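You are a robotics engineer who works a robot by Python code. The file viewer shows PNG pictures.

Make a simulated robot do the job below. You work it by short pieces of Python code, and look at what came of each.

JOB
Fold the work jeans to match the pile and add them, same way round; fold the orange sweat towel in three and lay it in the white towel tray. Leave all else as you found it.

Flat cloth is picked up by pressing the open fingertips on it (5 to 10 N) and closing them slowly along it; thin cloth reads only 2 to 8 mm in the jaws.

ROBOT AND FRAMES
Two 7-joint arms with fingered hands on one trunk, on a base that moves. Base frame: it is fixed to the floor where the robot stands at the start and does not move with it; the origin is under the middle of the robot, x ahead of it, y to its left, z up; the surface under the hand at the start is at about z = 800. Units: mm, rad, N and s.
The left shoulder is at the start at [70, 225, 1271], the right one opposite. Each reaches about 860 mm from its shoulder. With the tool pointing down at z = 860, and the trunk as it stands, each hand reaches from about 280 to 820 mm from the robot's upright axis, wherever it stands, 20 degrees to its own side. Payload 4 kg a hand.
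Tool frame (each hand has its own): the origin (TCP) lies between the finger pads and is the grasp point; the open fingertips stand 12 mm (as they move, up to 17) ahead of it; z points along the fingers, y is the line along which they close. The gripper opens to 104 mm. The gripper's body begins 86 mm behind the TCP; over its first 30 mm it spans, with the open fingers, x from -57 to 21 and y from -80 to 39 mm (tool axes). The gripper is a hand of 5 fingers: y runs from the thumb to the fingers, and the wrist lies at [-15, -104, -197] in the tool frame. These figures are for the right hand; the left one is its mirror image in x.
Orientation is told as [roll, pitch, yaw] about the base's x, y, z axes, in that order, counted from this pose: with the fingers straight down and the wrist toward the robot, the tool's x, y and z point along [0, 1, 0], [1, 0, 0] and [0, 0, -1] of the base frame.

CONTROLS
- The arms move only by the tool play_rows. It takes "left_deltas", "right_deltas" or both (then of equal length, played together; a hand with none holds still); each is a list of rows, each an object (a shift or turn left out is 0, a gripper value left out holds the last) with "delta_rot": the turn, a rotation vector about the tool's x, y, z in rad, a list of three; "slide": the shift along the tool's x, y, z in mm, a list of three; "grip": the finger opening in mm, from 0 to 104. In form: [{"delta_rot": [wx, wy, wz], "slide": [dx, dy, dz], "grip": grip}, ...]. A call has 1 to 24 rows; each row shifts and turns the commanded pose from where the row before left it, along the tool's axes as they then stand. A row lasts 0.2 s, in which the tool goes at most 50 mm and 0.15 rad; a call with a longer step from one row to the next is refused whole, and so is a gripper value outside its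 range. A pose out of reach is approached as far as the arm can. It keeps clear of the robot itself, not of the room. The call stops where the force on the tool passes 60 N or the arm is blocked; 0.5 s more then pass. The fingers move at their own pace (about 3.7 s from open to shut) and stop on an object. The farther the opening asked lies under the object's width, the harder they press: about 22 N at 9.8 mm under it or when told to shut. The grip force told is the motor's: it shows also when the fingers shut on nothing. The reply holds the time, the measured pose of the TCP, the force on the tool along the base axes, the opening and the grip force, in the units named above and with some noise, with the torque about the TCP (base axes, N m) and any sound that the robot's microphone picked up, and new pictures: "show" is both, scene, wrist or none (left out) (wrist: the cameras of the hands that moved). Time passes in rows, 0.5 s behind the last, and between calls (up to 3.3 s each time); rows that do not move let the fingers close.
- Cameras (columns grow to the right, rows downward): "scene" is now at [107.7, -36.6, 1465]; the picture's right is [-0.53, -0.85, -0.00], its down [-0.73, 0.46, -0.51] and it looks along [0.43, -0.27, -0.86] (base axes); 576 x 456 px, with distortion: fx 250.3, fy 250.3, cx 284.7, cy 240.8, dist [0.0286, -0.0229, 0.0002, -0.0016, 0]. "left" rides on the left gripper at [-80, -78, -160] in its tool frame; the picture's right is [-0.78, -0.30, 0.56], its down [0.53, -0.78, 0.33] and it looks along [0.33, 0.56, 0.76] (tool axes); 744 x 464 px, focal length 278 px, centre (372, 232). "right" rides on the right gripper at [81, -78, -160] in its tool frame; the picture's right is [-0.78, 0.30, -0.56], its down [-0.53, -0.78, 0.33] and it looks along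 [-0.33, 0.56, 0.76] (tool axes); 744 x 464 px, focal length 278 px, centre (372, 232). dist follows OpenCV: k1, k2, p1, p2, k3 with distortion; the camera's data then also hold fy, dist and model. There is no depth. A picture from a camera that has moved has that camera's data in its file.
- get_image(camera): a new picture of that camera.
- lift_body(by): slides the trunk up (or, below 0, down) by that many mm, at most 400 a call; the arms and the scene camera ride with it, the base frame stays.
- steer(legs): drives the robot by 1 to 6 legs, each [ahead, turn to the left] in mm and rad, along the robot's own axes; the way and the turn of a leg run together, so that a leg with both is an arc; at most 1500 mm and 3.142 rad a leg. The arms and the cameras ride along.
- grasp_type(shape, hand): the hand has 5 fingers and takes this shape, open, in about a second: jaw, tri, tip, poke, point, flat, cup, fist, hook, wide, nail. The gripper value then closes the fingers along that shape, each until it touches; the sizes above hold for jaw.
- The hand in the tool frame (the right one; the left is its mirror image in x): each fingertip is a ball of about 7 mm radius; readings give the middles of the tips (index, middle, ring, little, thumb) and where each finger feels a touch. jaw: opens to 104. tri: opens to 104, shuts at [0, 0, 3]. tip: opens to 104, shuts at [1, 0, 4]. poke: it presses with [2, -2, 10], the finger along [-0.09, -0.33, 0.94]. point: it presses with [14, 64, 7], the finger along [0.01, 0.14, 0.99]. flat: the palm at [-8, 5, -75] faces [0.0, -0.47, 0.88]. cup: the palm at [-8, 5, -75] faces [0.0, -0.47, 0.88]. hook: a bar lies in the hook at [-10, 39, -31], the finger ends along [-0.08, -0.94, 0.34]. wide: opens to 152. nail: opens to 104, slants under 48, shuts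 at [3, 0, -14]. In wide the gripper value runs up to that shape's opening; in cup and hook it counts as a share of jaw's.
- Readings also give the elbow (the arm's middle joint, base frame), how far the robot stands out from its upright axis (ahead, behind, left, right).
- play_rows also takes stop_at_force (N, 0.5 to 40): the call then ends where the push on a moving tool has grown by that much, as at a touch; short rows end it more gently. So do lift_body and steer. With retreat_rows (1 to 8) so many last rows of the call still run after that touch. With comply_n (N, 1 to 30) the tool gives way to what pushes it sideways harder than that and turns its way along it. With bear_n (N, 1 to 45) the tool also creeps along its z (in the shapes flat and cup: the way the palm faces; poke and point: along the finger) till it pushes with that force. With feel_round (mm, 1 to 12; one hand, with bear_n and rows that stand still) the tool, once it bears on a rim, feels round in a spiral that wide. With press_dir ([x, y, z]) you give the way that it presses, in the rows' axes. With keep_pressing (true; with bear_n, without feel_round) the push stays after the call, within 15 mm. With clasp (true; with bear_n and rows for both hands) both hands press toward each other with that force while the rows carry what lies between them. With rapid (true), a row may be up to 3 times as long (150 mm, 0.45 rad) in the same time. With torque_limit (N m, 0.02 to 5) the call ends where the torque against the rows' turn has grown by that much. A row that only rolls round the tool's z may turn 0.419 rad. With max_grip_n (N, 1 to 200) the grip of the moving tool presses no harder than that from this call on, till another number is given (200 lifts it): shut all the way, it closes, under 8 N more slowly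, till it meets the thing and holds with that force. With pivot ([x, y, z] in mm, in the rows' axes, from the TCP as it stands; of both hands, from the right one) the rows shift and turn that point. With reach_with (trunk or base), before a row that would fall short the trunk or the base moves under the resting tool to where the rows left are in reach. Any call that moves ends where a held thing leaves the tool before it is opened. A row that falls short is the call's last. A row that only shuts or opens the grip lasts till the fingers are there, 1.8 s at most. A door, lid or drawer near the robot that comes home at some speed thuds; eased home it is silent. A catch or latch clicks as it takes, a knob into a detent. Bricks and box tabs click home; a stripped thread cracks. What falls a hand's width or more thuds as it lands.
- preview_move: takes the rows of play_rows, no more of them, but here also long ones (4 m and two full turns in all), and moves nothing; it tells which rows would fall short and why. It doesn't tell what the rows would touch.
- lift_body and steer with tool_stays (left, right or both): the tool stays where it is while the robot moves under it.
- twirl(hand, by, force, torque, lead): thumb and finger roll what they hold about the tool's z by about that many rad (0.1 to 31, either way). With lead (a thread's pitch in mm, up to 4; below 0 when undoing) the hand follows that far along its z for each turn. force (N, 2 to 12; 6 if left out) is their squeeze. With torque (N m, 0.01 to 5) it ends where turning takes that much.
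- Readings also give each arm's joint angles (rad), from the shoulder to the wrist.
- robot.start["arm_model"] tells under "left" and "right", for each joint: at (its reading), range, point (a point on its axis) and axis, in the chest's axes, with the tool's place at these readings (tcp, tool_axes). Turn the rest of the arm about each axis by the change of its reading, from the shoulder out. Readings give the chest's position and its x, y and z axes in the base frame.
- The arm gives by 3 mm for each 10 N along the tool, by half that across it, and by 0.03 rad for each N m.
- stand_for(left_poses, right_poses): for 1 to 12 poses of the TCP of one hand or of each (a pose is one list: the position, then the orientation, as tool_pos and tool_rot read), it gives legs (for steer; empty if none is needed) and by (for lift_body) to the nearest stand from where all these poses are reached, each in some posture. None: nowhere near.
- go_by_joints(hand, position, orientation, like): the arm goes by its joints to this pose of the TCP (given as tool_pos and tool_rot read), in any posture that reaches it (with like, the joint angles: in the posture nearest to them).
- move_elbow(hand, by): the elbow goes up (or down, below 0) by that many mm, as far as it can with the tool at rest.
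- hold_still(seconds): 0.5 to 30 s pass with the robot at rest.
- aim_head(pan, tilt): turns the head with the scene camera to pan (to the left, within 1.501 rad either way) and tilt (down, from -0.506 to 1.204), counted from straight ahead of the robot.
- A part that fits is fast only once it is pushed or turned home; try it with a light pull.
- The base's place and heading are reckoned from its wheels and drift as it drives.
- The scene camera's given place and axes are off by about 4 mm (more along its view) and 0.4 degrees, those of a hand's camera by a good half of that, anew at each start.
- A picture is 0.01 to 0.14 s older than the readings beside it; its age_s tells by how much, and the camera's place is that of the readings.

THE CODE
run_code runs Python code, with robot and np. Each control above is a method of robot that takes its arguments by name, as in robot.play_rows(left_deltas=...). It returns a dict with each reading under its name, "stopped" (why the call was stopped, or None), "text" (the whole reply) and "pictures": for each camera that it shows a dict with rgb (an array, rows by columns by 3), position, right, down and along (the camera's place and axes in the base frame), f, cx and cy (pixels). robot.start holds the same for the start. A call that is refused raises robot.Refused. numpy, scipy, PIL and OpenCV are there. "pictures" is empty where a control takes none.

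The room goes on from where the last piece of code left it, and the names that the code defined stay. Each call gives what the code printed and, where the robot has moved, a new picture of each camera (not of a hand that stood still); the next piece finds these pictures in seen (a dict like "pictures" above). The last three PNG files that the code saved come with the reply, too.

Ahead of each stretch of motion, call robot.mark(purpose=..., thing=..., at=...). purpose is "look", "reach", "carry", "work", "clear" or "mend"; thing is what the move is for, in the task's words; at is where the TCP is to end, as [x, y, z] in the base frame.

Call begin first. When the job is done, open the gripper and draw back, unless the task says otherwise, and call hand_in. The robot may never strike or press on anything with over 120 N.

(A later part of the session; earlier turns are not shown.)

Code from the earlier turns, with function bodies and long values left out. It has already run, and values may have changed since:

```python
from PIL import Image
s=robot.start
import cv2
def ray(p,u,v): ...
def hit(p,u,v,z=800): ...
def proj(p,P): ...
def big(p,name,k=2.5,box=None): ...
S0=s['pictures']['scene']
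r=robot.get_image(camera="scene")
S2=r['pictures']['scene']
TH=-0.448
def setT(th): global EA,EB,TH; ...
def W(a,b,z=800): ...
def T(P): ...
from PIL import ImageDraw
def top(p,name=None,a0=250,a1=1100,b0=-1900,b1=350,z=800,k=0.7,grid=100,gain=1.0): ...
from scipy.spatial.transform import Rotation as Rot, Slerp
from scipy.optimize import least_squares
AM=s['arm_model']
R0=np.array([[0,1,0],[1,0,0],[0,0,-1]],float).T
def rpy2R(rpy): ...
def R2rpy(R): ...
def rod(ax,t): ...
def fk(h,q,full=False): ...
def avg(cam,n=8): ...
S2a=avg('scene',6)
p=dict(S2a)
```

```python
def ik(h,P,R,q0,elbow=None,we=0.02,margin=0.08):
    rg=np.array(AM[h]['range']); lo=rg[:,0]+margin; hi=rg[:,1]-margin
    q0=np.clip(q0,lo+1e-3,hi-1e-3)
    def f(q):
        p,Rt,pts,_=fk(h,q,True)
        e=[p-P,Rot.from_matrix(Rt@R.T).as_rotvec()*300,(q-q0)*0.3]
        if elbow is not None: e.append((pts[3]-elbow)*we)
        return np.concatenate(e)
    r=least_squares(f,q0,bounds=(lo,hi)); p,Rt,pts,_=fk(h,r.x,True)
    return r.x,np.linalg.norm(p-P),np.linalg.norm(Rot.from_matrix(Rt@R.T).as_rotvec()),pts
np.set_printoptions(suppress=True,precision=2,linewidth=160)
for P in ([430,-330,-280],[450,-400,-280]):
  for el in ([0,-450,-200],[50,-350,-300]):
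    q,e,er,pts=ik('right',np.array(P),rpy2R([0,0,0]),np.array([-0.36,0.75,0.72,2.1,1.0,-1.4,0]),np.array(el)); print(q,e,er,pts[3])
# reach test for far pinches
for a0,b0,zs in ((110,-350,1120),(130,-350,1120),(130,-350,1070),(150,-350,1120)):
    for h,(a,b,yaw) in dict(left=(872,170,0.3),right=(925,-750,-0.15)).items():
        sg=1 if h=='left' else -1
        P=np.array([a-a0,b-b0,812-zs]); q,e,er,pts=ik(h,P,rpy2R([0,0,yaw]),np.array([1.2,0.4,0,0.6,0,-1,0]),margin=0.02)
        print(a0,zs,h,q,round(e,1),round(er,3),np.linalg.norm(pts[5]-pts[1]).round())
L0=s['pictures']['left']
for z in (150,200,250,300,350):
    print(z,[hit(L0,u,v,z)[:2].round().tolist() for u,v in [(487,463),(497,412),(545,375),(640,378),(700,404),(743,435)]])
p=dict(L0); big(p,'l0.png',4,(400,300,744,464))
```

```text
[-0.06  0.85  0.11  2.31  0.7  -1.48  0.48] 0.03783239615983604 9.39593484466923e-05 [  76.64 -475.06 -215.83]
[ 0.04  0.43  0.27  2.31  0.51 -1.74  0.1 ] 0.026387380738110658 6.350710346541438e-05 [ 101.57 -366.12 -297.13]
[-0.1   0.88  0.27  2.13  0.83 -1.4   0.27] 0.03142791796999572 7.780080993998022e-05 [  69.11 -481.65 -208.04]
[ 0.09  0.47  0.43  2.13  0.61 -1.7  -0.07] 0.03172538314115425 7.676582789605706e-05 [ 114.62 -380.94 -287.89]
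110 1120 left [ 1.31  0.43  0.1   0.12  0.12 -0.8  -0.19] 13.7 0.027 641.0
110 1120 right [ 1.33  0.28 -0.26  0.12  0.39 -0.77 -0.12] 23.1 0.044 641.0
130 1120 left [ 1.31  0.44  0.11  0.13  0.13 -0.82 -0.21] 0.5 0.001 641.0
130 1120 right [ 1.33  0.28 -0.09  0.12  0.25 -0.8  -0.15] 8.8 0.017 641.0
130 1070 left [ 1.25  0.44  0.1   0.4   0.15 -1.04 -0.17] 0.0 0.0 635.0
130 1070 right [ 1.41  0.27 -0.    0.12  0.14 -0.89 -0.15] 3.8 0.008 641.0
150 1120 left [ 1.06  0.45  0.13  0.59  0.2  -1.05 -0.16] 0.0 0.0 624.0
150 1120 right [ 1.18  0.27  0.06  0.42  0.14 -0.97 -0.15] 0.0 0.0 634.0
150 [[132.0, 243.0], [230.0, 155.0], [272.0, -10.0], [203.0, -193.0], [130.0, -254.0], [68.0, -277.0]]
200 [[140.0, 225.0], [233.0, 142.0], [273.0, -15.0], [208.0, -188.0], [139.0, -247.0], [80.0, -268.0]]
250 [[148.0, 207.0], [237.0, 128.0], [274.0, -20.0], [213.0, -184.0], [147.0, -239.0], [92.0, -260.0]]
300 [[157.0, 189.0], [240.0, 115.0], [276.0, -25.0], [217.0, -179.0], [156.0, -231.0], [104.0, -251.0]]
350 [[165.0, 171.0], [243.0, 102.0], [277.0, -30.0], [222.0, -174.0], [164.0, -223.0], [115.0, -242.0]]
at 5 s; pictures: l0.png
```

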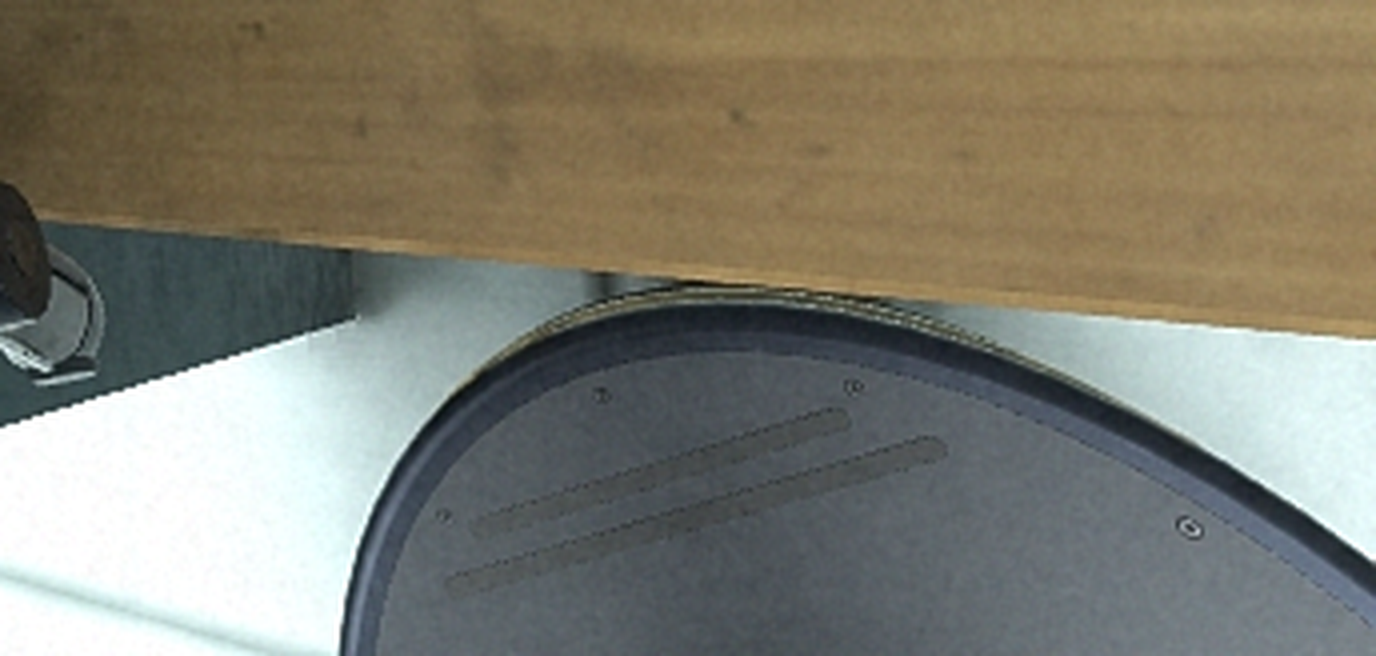

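```python
import time
CAM={'right':dict(o=[81,-78,-160],right=[-0.7773,0.2955,-0.5555],down=[-0.5336,-0.7774,0.3331],along=[-0.3334,0.5554,0.7619]),
     'left':dict(o=[-80,-78,-160],right=[-0.7773,-0.2955,0.5555],down=[0.5336,-0.7774,0.3331],along=[0.3334,0.5554,0.7619])}
def vcam(h,P,R):
    c=CAM[h]; return dict(position=np.array(P)+R@c['o'],right=R@c['right'],down=R@c['down'],along=R@c['along'],f=278.2,cx=372,cy=232)
print(S2['position'])
for P,rpy in (([400,-300,1040],[0,0,1.3]),([400,-300,1040],[0.3,0,1.2]),([420,-300,1040],[0,-0.3,1.3]),([400,-300,1080],[0,0,1.4])):
    R=rpy2R(rpy); c=vcam('right',P,R)
    q,e,er,pts=ik('right',np.array(P)-[0,0,1271],R,np.array([-0.06,0.85,0.11,2.3,0.7,-1.48,0.48]),np.array([50,-450,-230]))
    print(P,rpy,q,round(e,1),pts[3].round(),pts[5].round(),c['position'].round(),proj(c,[[140,0,z] for z in (800,900,1000)]).round().tolist())
```

```text
[  78.1  -85.8 1499.3]
[400, -300, 1040] [0, 0, 1.3] [ 0.23  0.83  0.14  2.05  1.54 -1.78 -0.75] 0.0 [ 139. -470. -210.] [ 387. -405.  -34.] [ 301. -353. 1200.] [[136.0, 66.0], [128.0, -5.0], [114.0, -122.0]]
[400, -300, 1040] [0.3, 0, 1.2] [ 0.35  0.83  0.03  1.86  1.65 -1.86 -0.56] 0.0 [ 164. -469. -202.] [ 430. -424.  -47.] [ 344. -362. 1217.] [[168.0, 148.0], [145.0, 95.0], [110.0, 12.0]]
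[420, -300, 1040] [0, -0.3, 1.3] [ 0.13  0.82  0.24  1.91  1.75 -1.61 -0.94] 0.0 [ 117. -469. -217.] [ 392. -456.  -73.] [ 309. -396. 1170.] [[75.0, 115.0], [76.0, 45.0], [78.0, -54.0]]
[400, -300, 1080] [0, 0, 1.4] [ 0.38  0.86  0.1   2.02  1.65 -1.87 -0.74] 0.1 [ 167. -477. -191.] [ 397. -405.    6.] [ 307. -363. 1240.] [[169.0, 87.0], [169.0, 32.0], [169.0, -52.0]]
at 5 s; pictures: none, as the robot has not moved
```

```python
P=[420,-300,1040]; rpy=[0.25,-0.1,1.2]
q,e,er,pts=ik('right',np.array(P)-[0,0,1271],rpy2R(rpy),np.array([0.2,0.83,0.1,1.9,1.6,-1.7,-0.6]),np.array([80,-450,-230]))
qc=np.array([2.777, 2.396, -2.419, 2.121, 0.995, -1.435, -0.059])
for t in np.linspace(0,1,6):
    p,Rt,pts,_=fk('right',qc+(q-qc)*t,True); print((p+[0,0,1271]).round(),(pts[3]+[0,0,1271]).round())
def st(r,hands=('left','right')):
    print('t',r['clock'],'stopped',r['stopped'],'base',r['robot x, y, heading'],'chest z',r['chest position'][2])
    for h in hands:
        print(h,'T',T(r[h+'_tool_pos']).round(1),'rot',np.array(r[h+'_tool_rot']),'F',r[h+'_force'],'w',r[h+'_width'],'gf',r[h+'_gripper_force'],'elb',T(r[h+'_elbow']).round(),'q',np.array(r[h+'_joint angles']))
robot.mark(purpose="look",thing="room between the trunk and the table, arm tucked for the drive to the work jeans",at=P)
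r=robot.go_by_joints(hand="right",position=P,orientation=rpy,like=q.tolist())
st(r); print(r['stands out'])
```

```text
[ 380. -478.  992.] [   1. -458. 1048.]
[ 317. -592. 1084.] [ -34. -522. 1171.]
[ 366. -575. 1171.] [  27. -553. 1264.]
[ 440. -472. 1170.] [ 129. -550. 1268.]
[ 459. -358. 1111.] [ 192. -519. 1184.]
[ 420. -300. 1040.] [ 165. -465. 1064.]
t 10.4 stopped None base [1.3, -2.1, -0.002] chest z 1270.2
left T [345.9 139.3 955.7] rot [0. 0. 0.] F [-0.3, 0.7, -1.4] w 104.0 gf 0.1 elb [ 33. 203. 948.] q [ 0.11 -0.12 -0.86  2.2  -0.5  -1.87  0.6 ]
right T [ 508.5  -89.1 1039.8] rot [ 0.25 -0.1   1.2 ] F [0.7, -0.6, 0.0] w 103.6 gf 0.1 elb [ 350. -352. 1067.] q [ 0.34  0.83  0.05  1.82  1.68 -1.78 -0.65]
[500.0, 270.0, 310.0, 540.0]
at 10 s; pictures: scene, right
```

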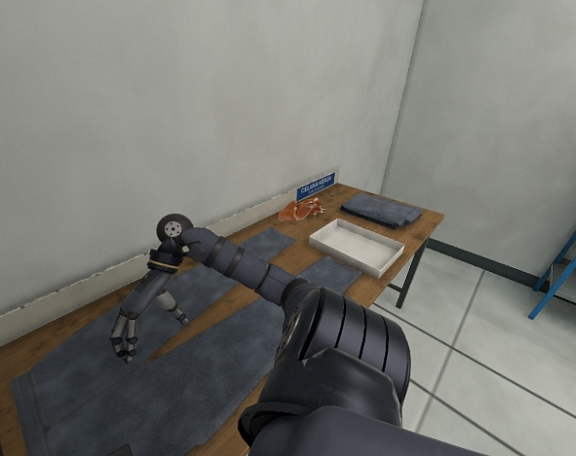

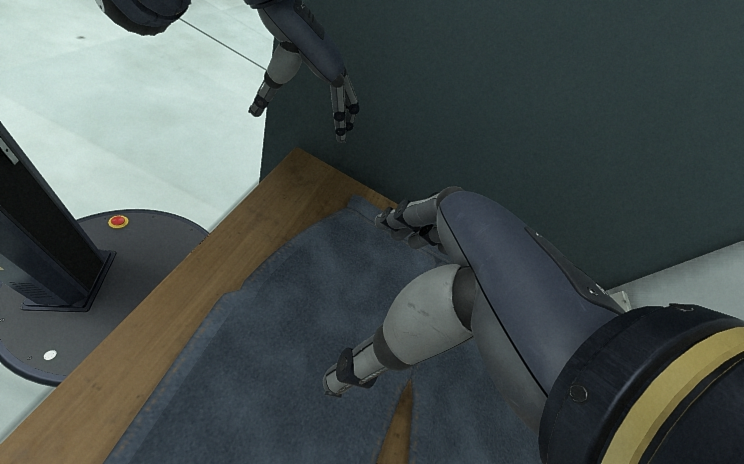

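```python
R1=seen['right']; S3=seen['scene']
for z in (200,250,300):
    print(z,[hit(R1,u,v,z)[:2].round().tolist() for u,v in [(104,262),(82,302),(135,209),(205,232),(50,385),(0,357)]])
print([hit(R1,u,v,z)[:2].round().tolist() for u,v,z in [(0,122,700),(0,122,800),(0,122,900)]])
big(R1,'r1.png',3,(0,0,372,464))
top(S3,'t3.png',gain=1.4,b0=-1000,k=1.1)
top(R1,'t4.png',gain=1.4,b0=-500,k=1.1)
```

```text
200 [[-93.0, 76.0], [-98.0, -50.0], [-79.0, 284.0], [147.0, 226.0], [-81.0, -257.0], [-198.0, -191.0]]
250 [[-71.0, 54.0], [-76.0, -66.0], [-58.0, 251.0], [157.0, 196.0], [-60.0, -262.0], [-171.0, -200.0]]
300 [[-49.0, 31.0], [-53.0, -82.0], [-37.0, 219.0], [168.0, 166.0], [-38.0, -268.0], [-143.0, -210.0]]
[[-99.0, 96.0], [-11.0, 3.0], [78.0, -90.0]]
at 10 s; pictures: r1.png, t3.png, t4.png
```

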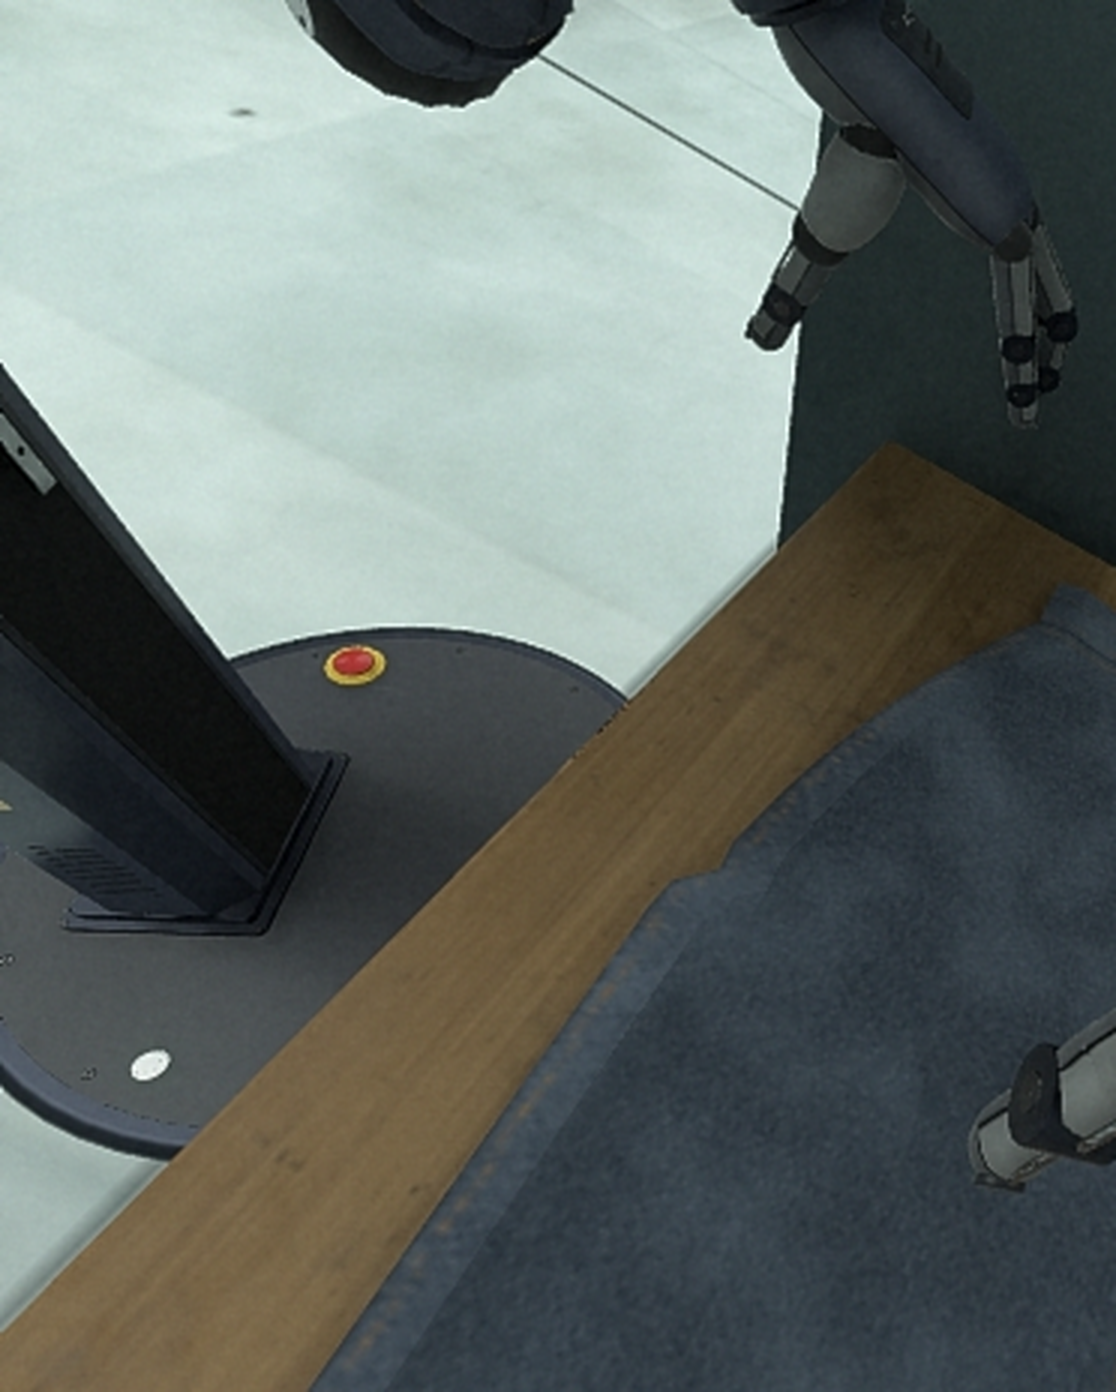

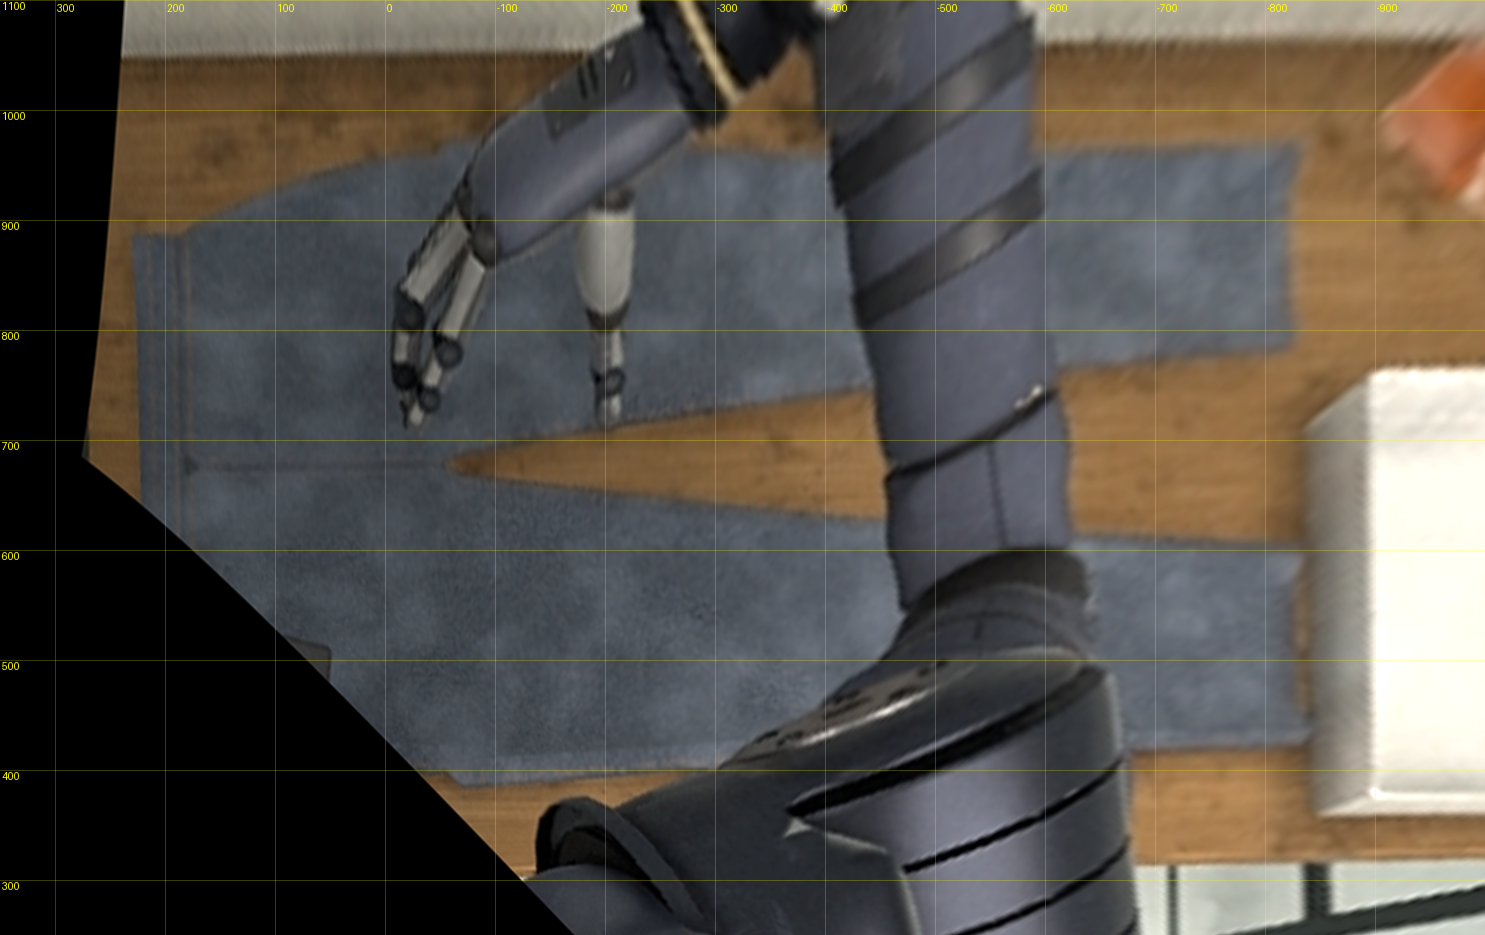

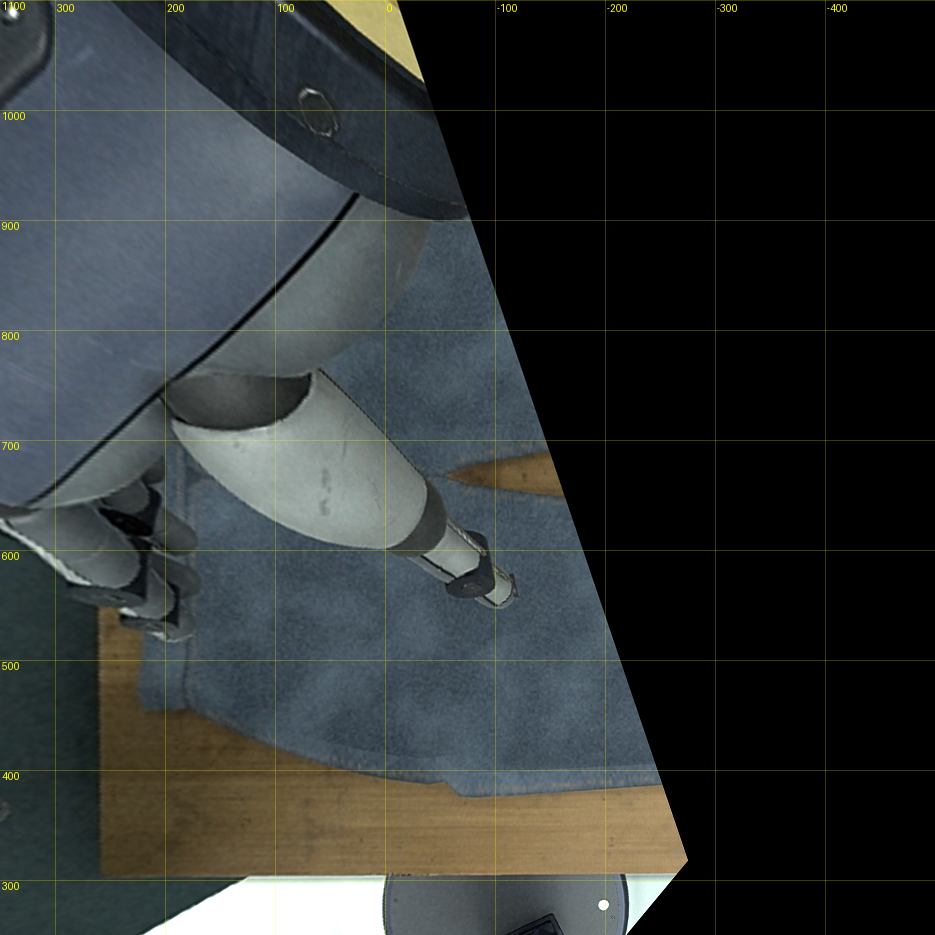

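```python
robot.mark(purpose="reach",thing="the work jeans",at=W(600,-700,1040).round().tolist())
r=robot.aim_head(pan=0.0,tilt=1.08)
r=robot.steer(legs=[[0,-1.25-0.446],[265,0]])
st(r)
def baseT(r):
    x,y,h=r['robot x, y, heading']; p=T([x,y,0]); return p[0],p[1],h-TH
print(baseT(r))
S4=avg('scene',4); big(S4,'s4.png')
top(S4,'t4.png',a0=250,a1=1100,b0=-1700,b1=-600,z=828,k=1.3,gain=1.4)
```

```text
t 19.2 stopped None base [-34.9, -261.5, -1.701] chest z 1271.0
left T [ 173.3 -610.8  955.5] rot [ 0.   0.  -1.7] F [-0.8, -1.2, -1.2] w 104.0 gf 0.1 elb [ 291. -316.  949.] q [ 0.14 -0.09 -0.89  2.19 -0.46 -1.89  0.65]
right T [ -74.3 -742.7 1039.2] rot [ 0.25 -0.1  -0.5 ] F [0.3, -0.8, 0.3] w 103.6 gf 0.1 elb [-315. -550. 1068.] q [ 0.34  0.83  0.05  1.82  1.67 -1.78 -0.65]
(np.float64(81.81642456765137), np.float64(-250.81134876828403), -1.2530000000000001)
at 19 s; pictures: scene, right, left, s4.png, t4.png
```

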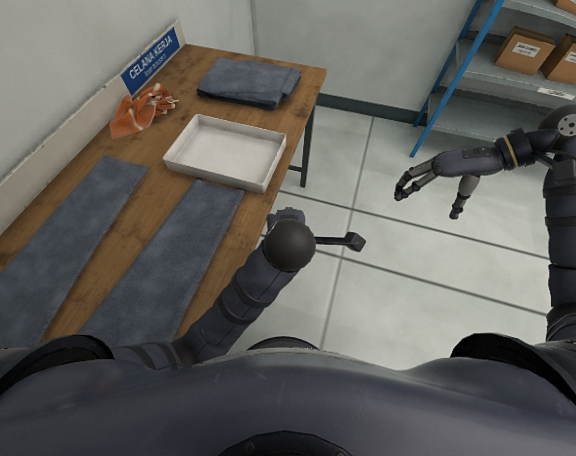

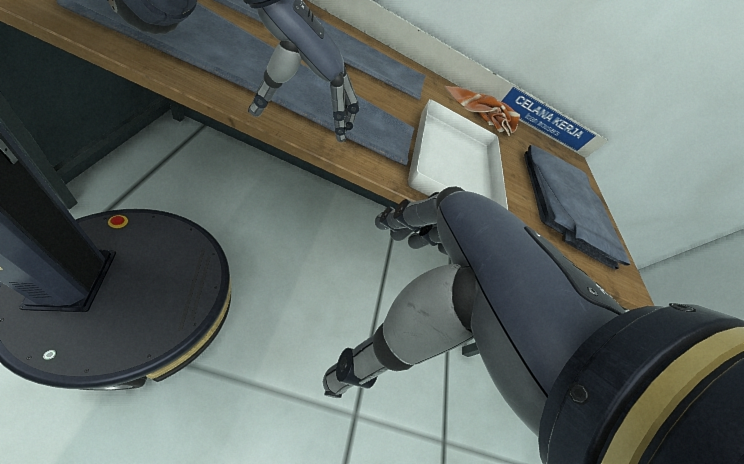

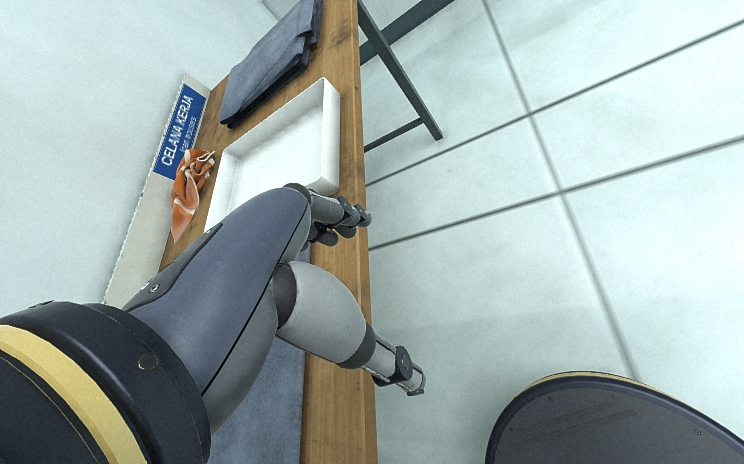

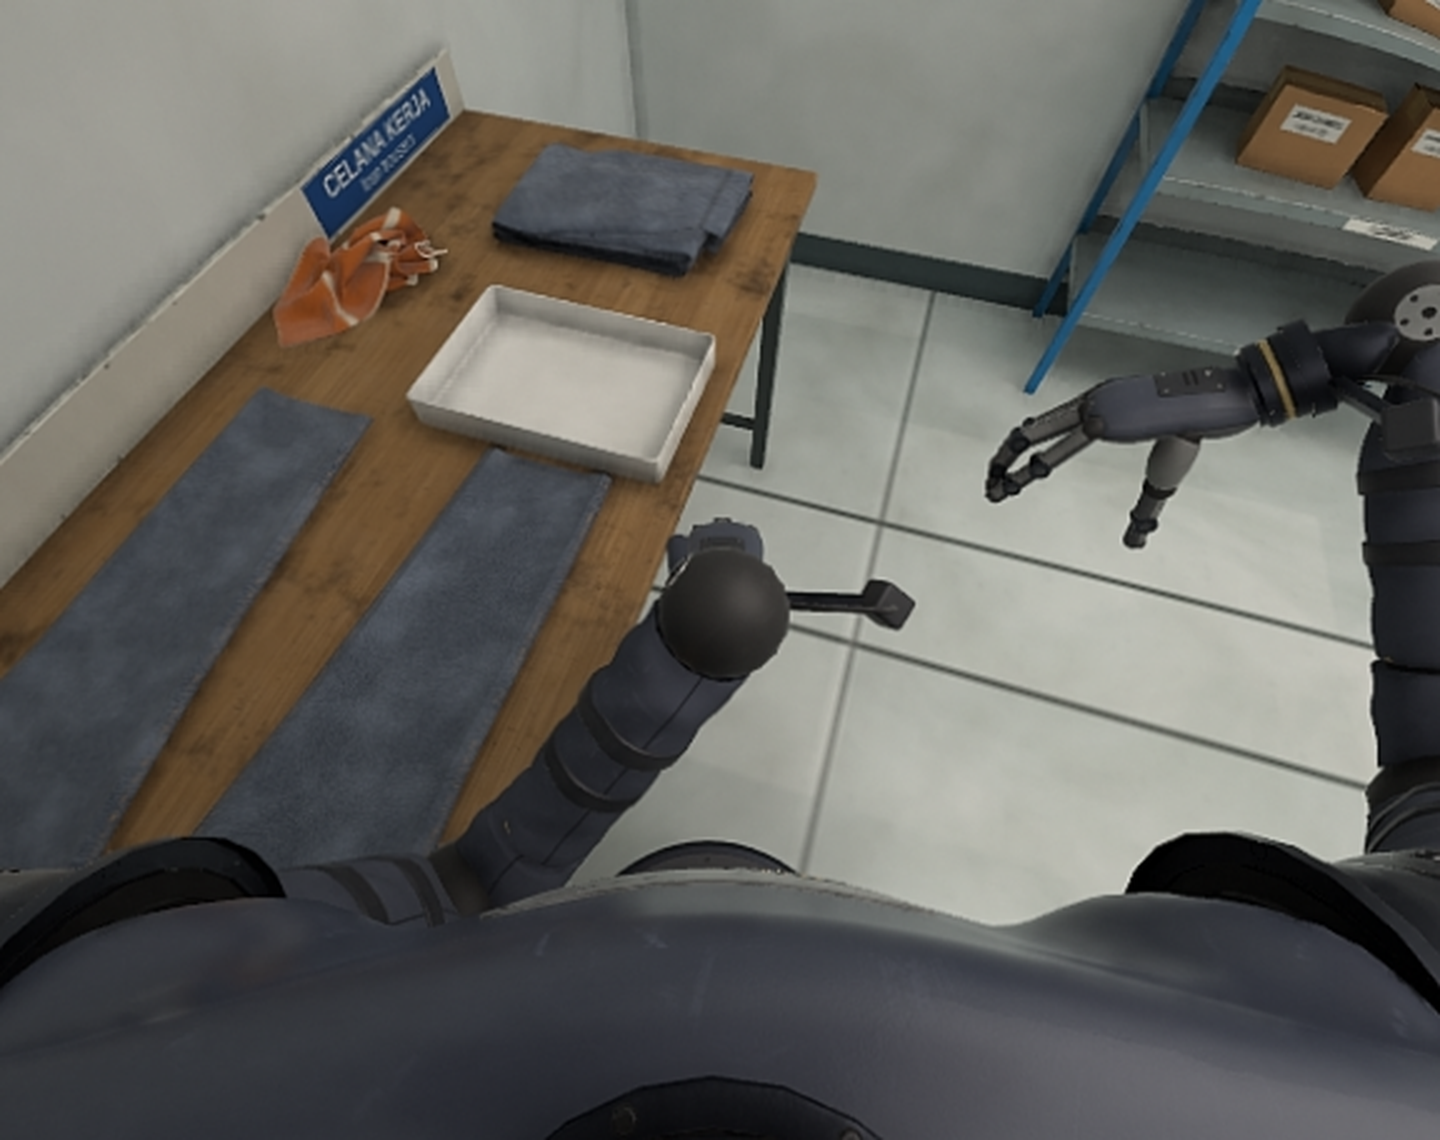

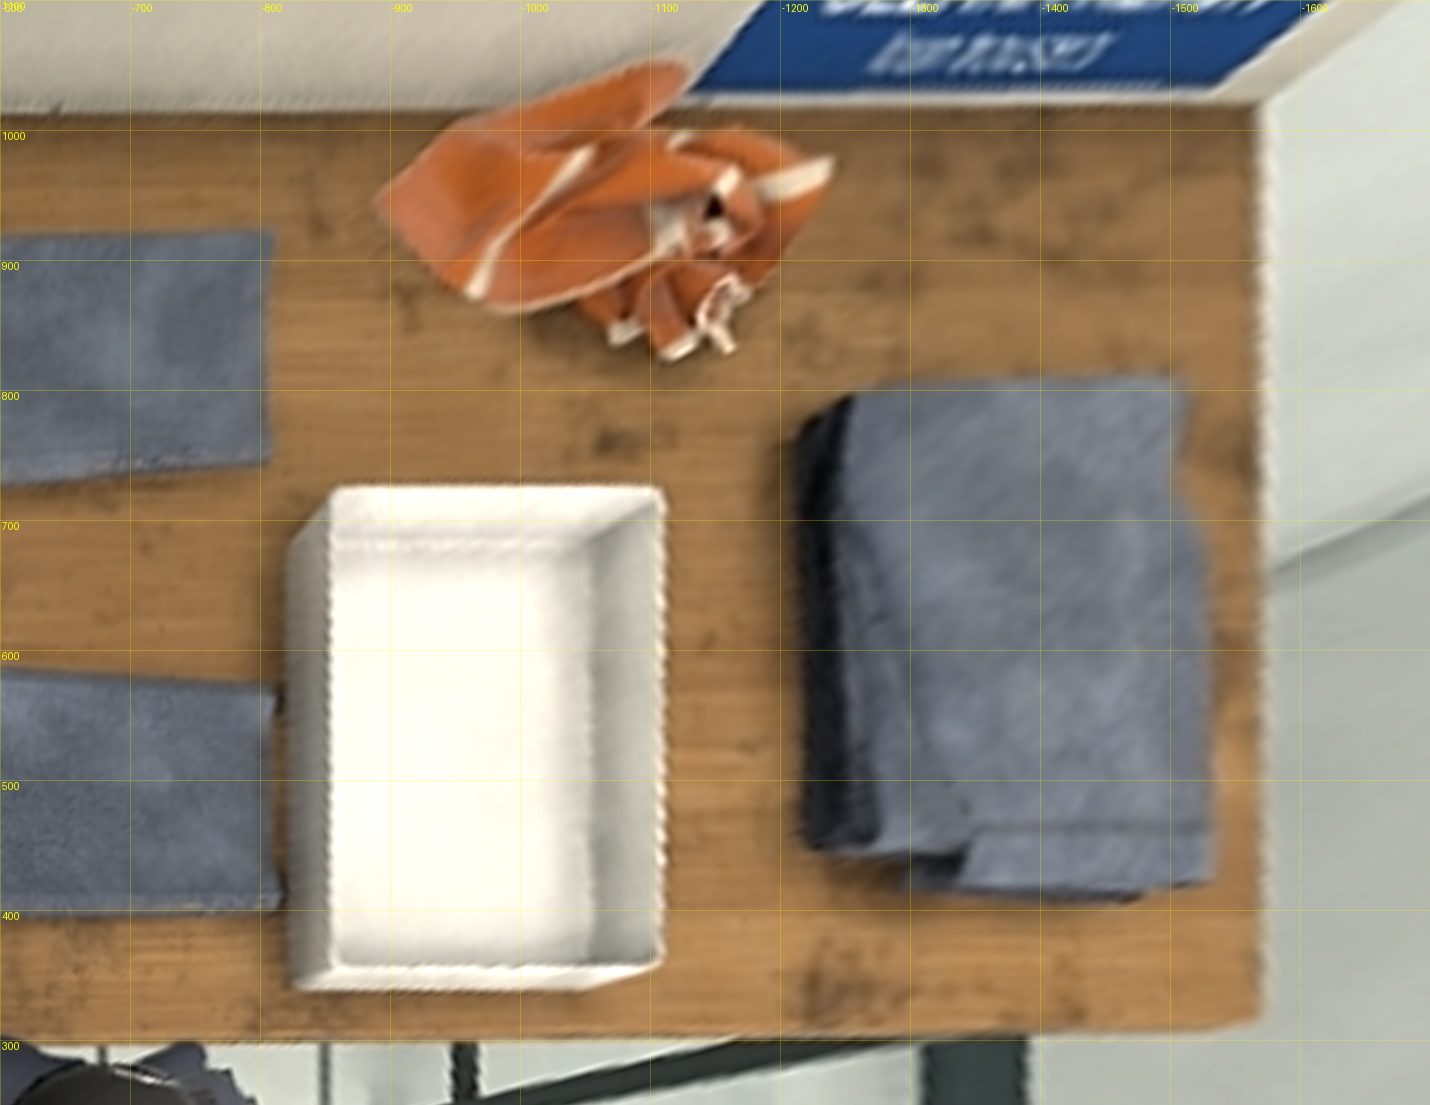

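```python
R4=avg('right',5); L4=avg('left',5)
def gam(p,g=0.7):
    q=dict(p); q['rgb']=np.clip((p['rgb']/255.)**g*290-30,0,255).astype(np.uint8); return q
big(gam(R4),'r4.png',8,(500,125,660,285))
big(gam(L4,0.8),'l4.png',8,(195,0,345,140))
big(gam(S4),'s4.png',7,(100,40,320,150))
```

```text
at 19 s; pictures: r4.png, l4.png, s4.png
```

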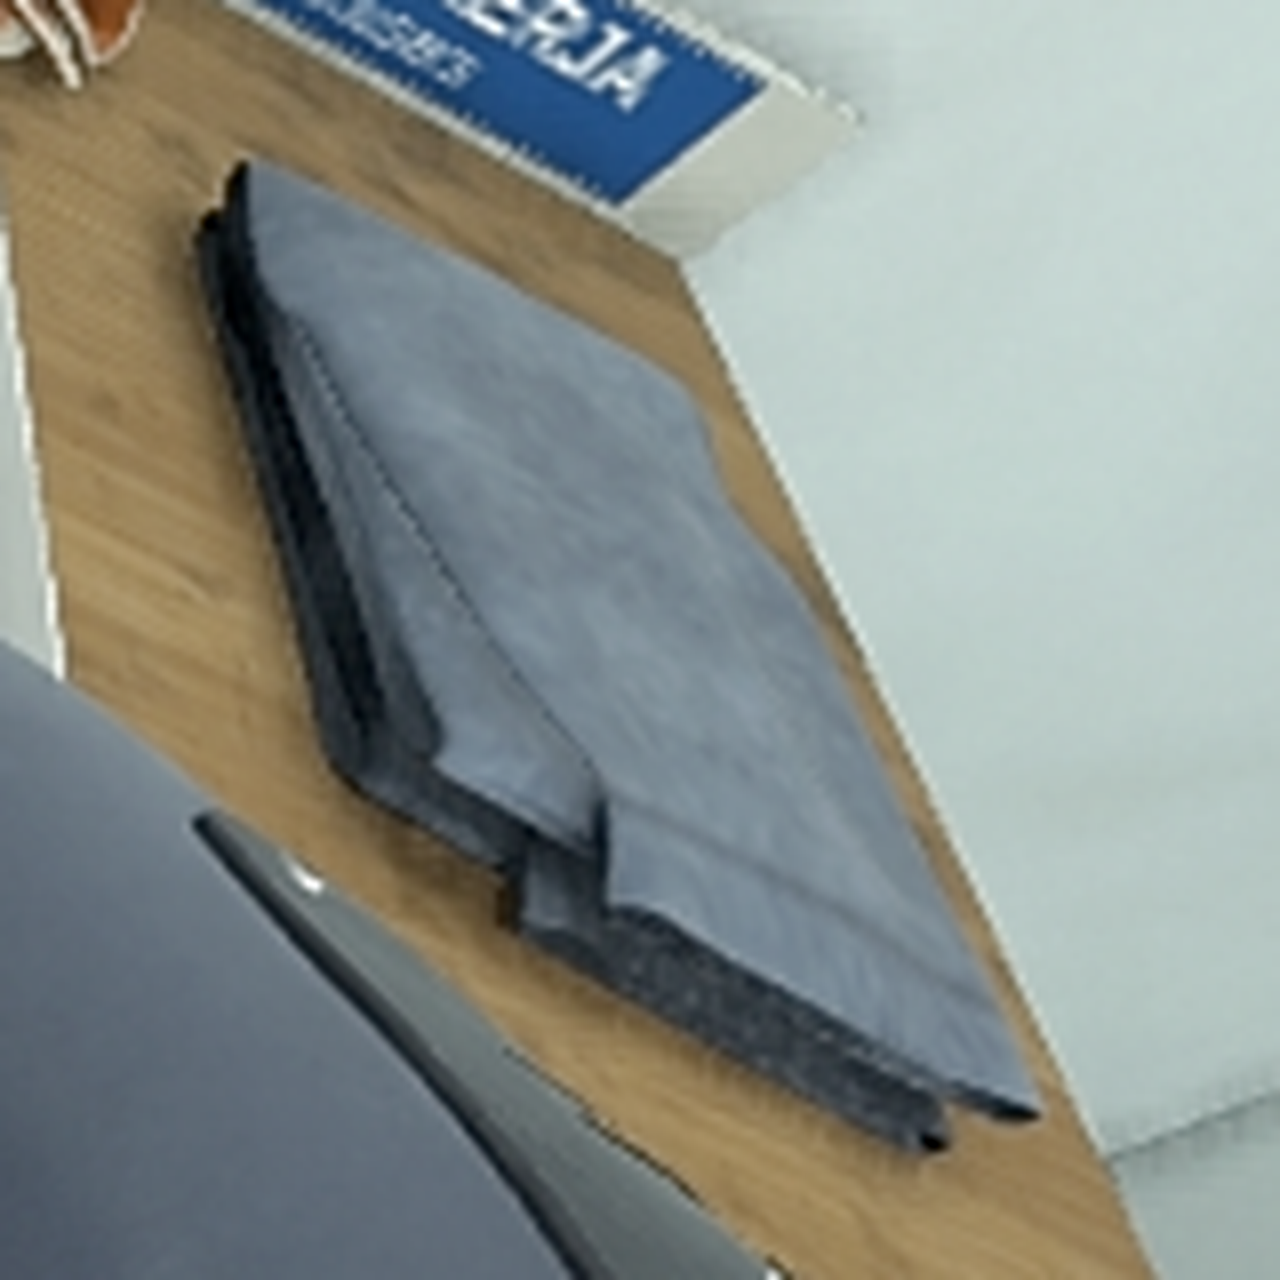

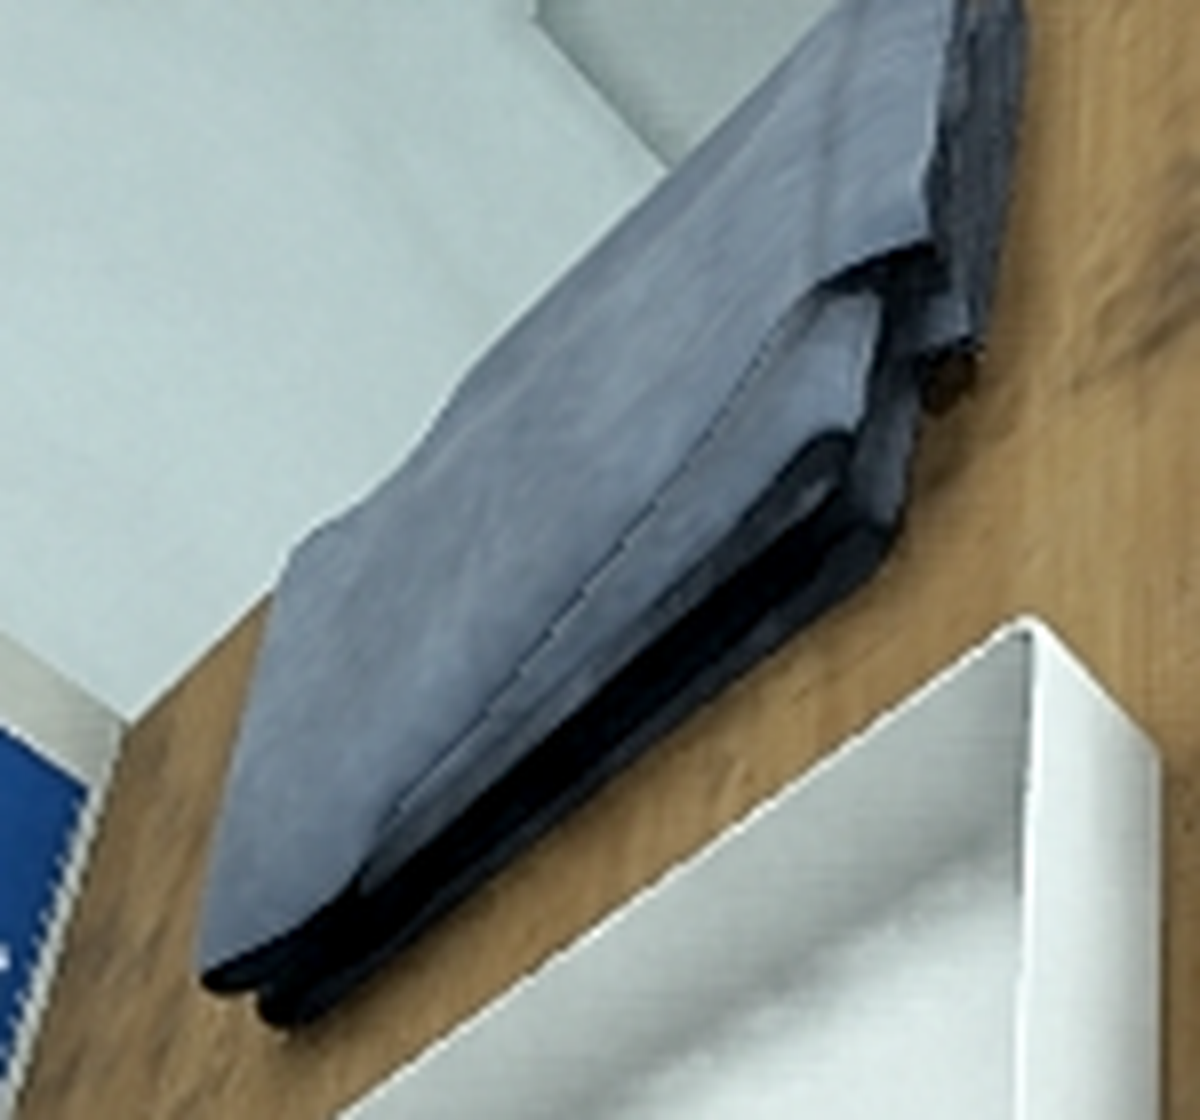

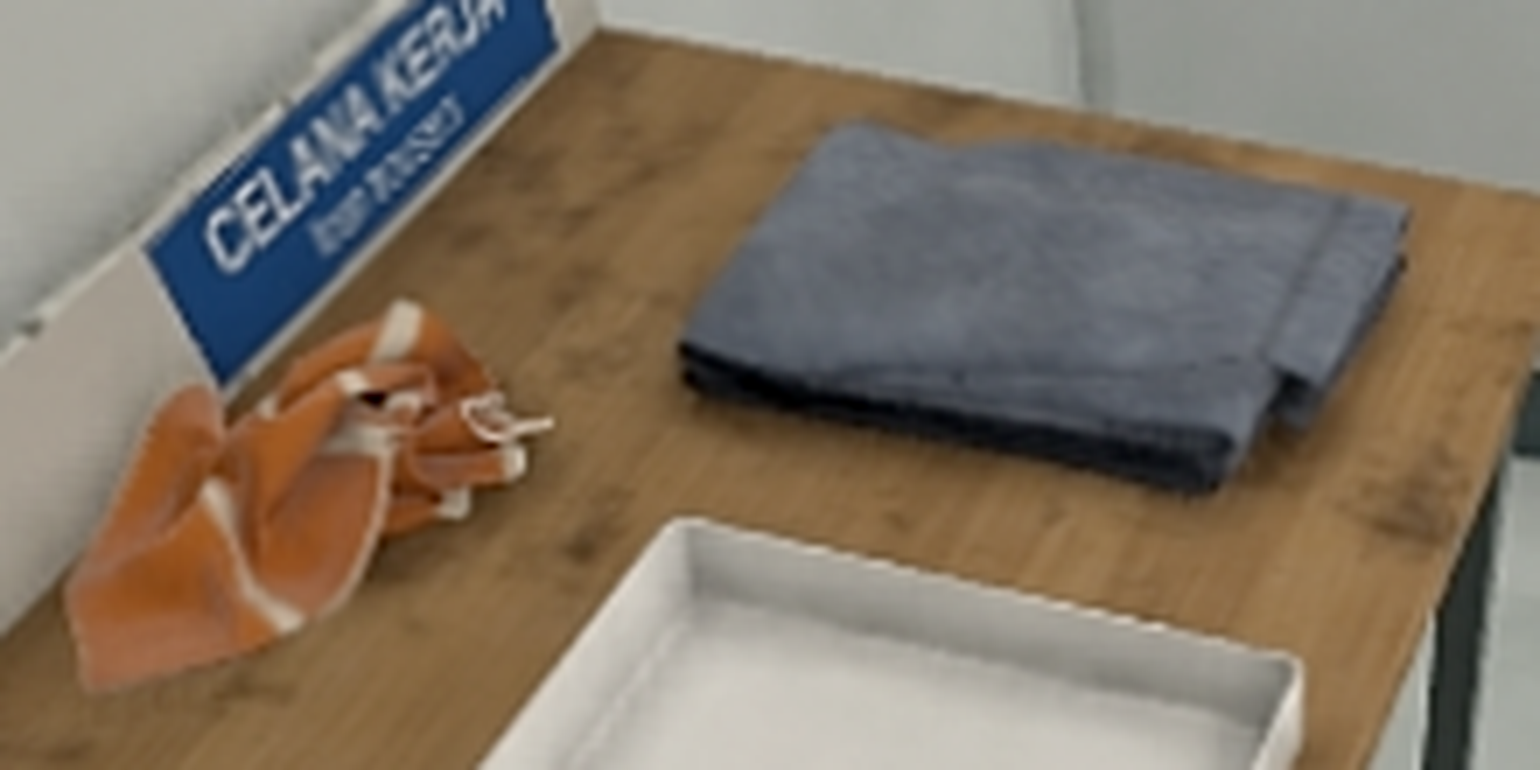

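```python
def tri(obs):
    A=np.zeros((3,3)); b=np.zeros(3)
    for p,u,v in obs:
        d=ray(p,u,v); d/=np.linalg.norm(d); M=np.eye(3)-np.outer(d,d); A+=M; b+=M@np.array(p['position'])
    X=np.linalg.solve(A,b)
    return X,[round(float(np.linalg.norm(proj(p,X)-[u,v])),1) for p,u,v in obs]
fr=lambda u,v:(R4,500+u/8-.5,125+v/8-.5); fl=lambda u,v:(L4,195+u/8-.5,v/8-.5); fs=lambda u,v:(S4,100+u/7-.5,40+v/7-.5)
for n,o in dict(wl=[fr(610,912),fl(932,245),fs(1315,385)],farl=[fr(245,162),fl(203,975),fs(682,345)],wr=[fr(1040,1113),fs(1410,205)],foldl=[fr(440,762),fl(858,432),fs(1235,440)],farr=[fr(680,385),fl(292,548),fs(845,122)],tab=[fr(680,262),fl(125,728),fs(598,30)],w2=[fr(522,928),fl(975,340),fs(1305,428)]).items():
    X,e=tri(o); print(n,T(X).round(),e)
a,b,h=baseT(r)
robot.mark(purpose="reach",thing="the work jeans",at=W(640,-650,1040).round().tolist())
r=robot.steer(legs=[[184,-h]])
st(r); print(baseT(r))
S5=avg('scene',4); top(S5,'t5.png',gain=1.4,b0=-1000,k=1.1)
```

```text
wl [  425. -1354.   819.] [1.1, 2.4, 1.0]
farl [  787. -1246.   833.] [0.9, 1.2, 0.3]
wr [  427. -1552.   819.] [0.4, 0.2]
foldl [  452. -1282.   822.] [0.6, 1.5, 0.6]
farr [  790. -1488.   840.] [1.3, 1.5, 0.5]
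tab [ 1085. -1657.   783.] [0.7, 1.4, 0.7]
w2 [  430. -1347.   793.] [1.3, 1.7, 0.6]
t 22.9 stopped None base [48.1, -412.3, -0.434] chest z 1271.0
left T [ 593.6 -368.4  956. ] rot [ 0.    0.   -0.43] F [1.8, -0.3, -1.8] w 104.0 gf 0.1 elb [ 348. -169.  949.] q [ 0.14 -0.09 -0.89  2.19 -0.46 -1.89  0.65]
right T [ 646.1 -644.2 1039.9] rot [ 0.25 -0.1   0.77] F [0.6, -1.3, 0.6] w 103.6 gf 0.1 elb [ 392. -817. 1068.] q [ 0.34  0.83  0.04  1.82  1.67 -1.78 -0.65]
(np.float64(221.94668551267313), np.float64(-350.7770927383067), 0.014000000000000012)
at 23 s; pictures: scene, right, left, t5.png
```

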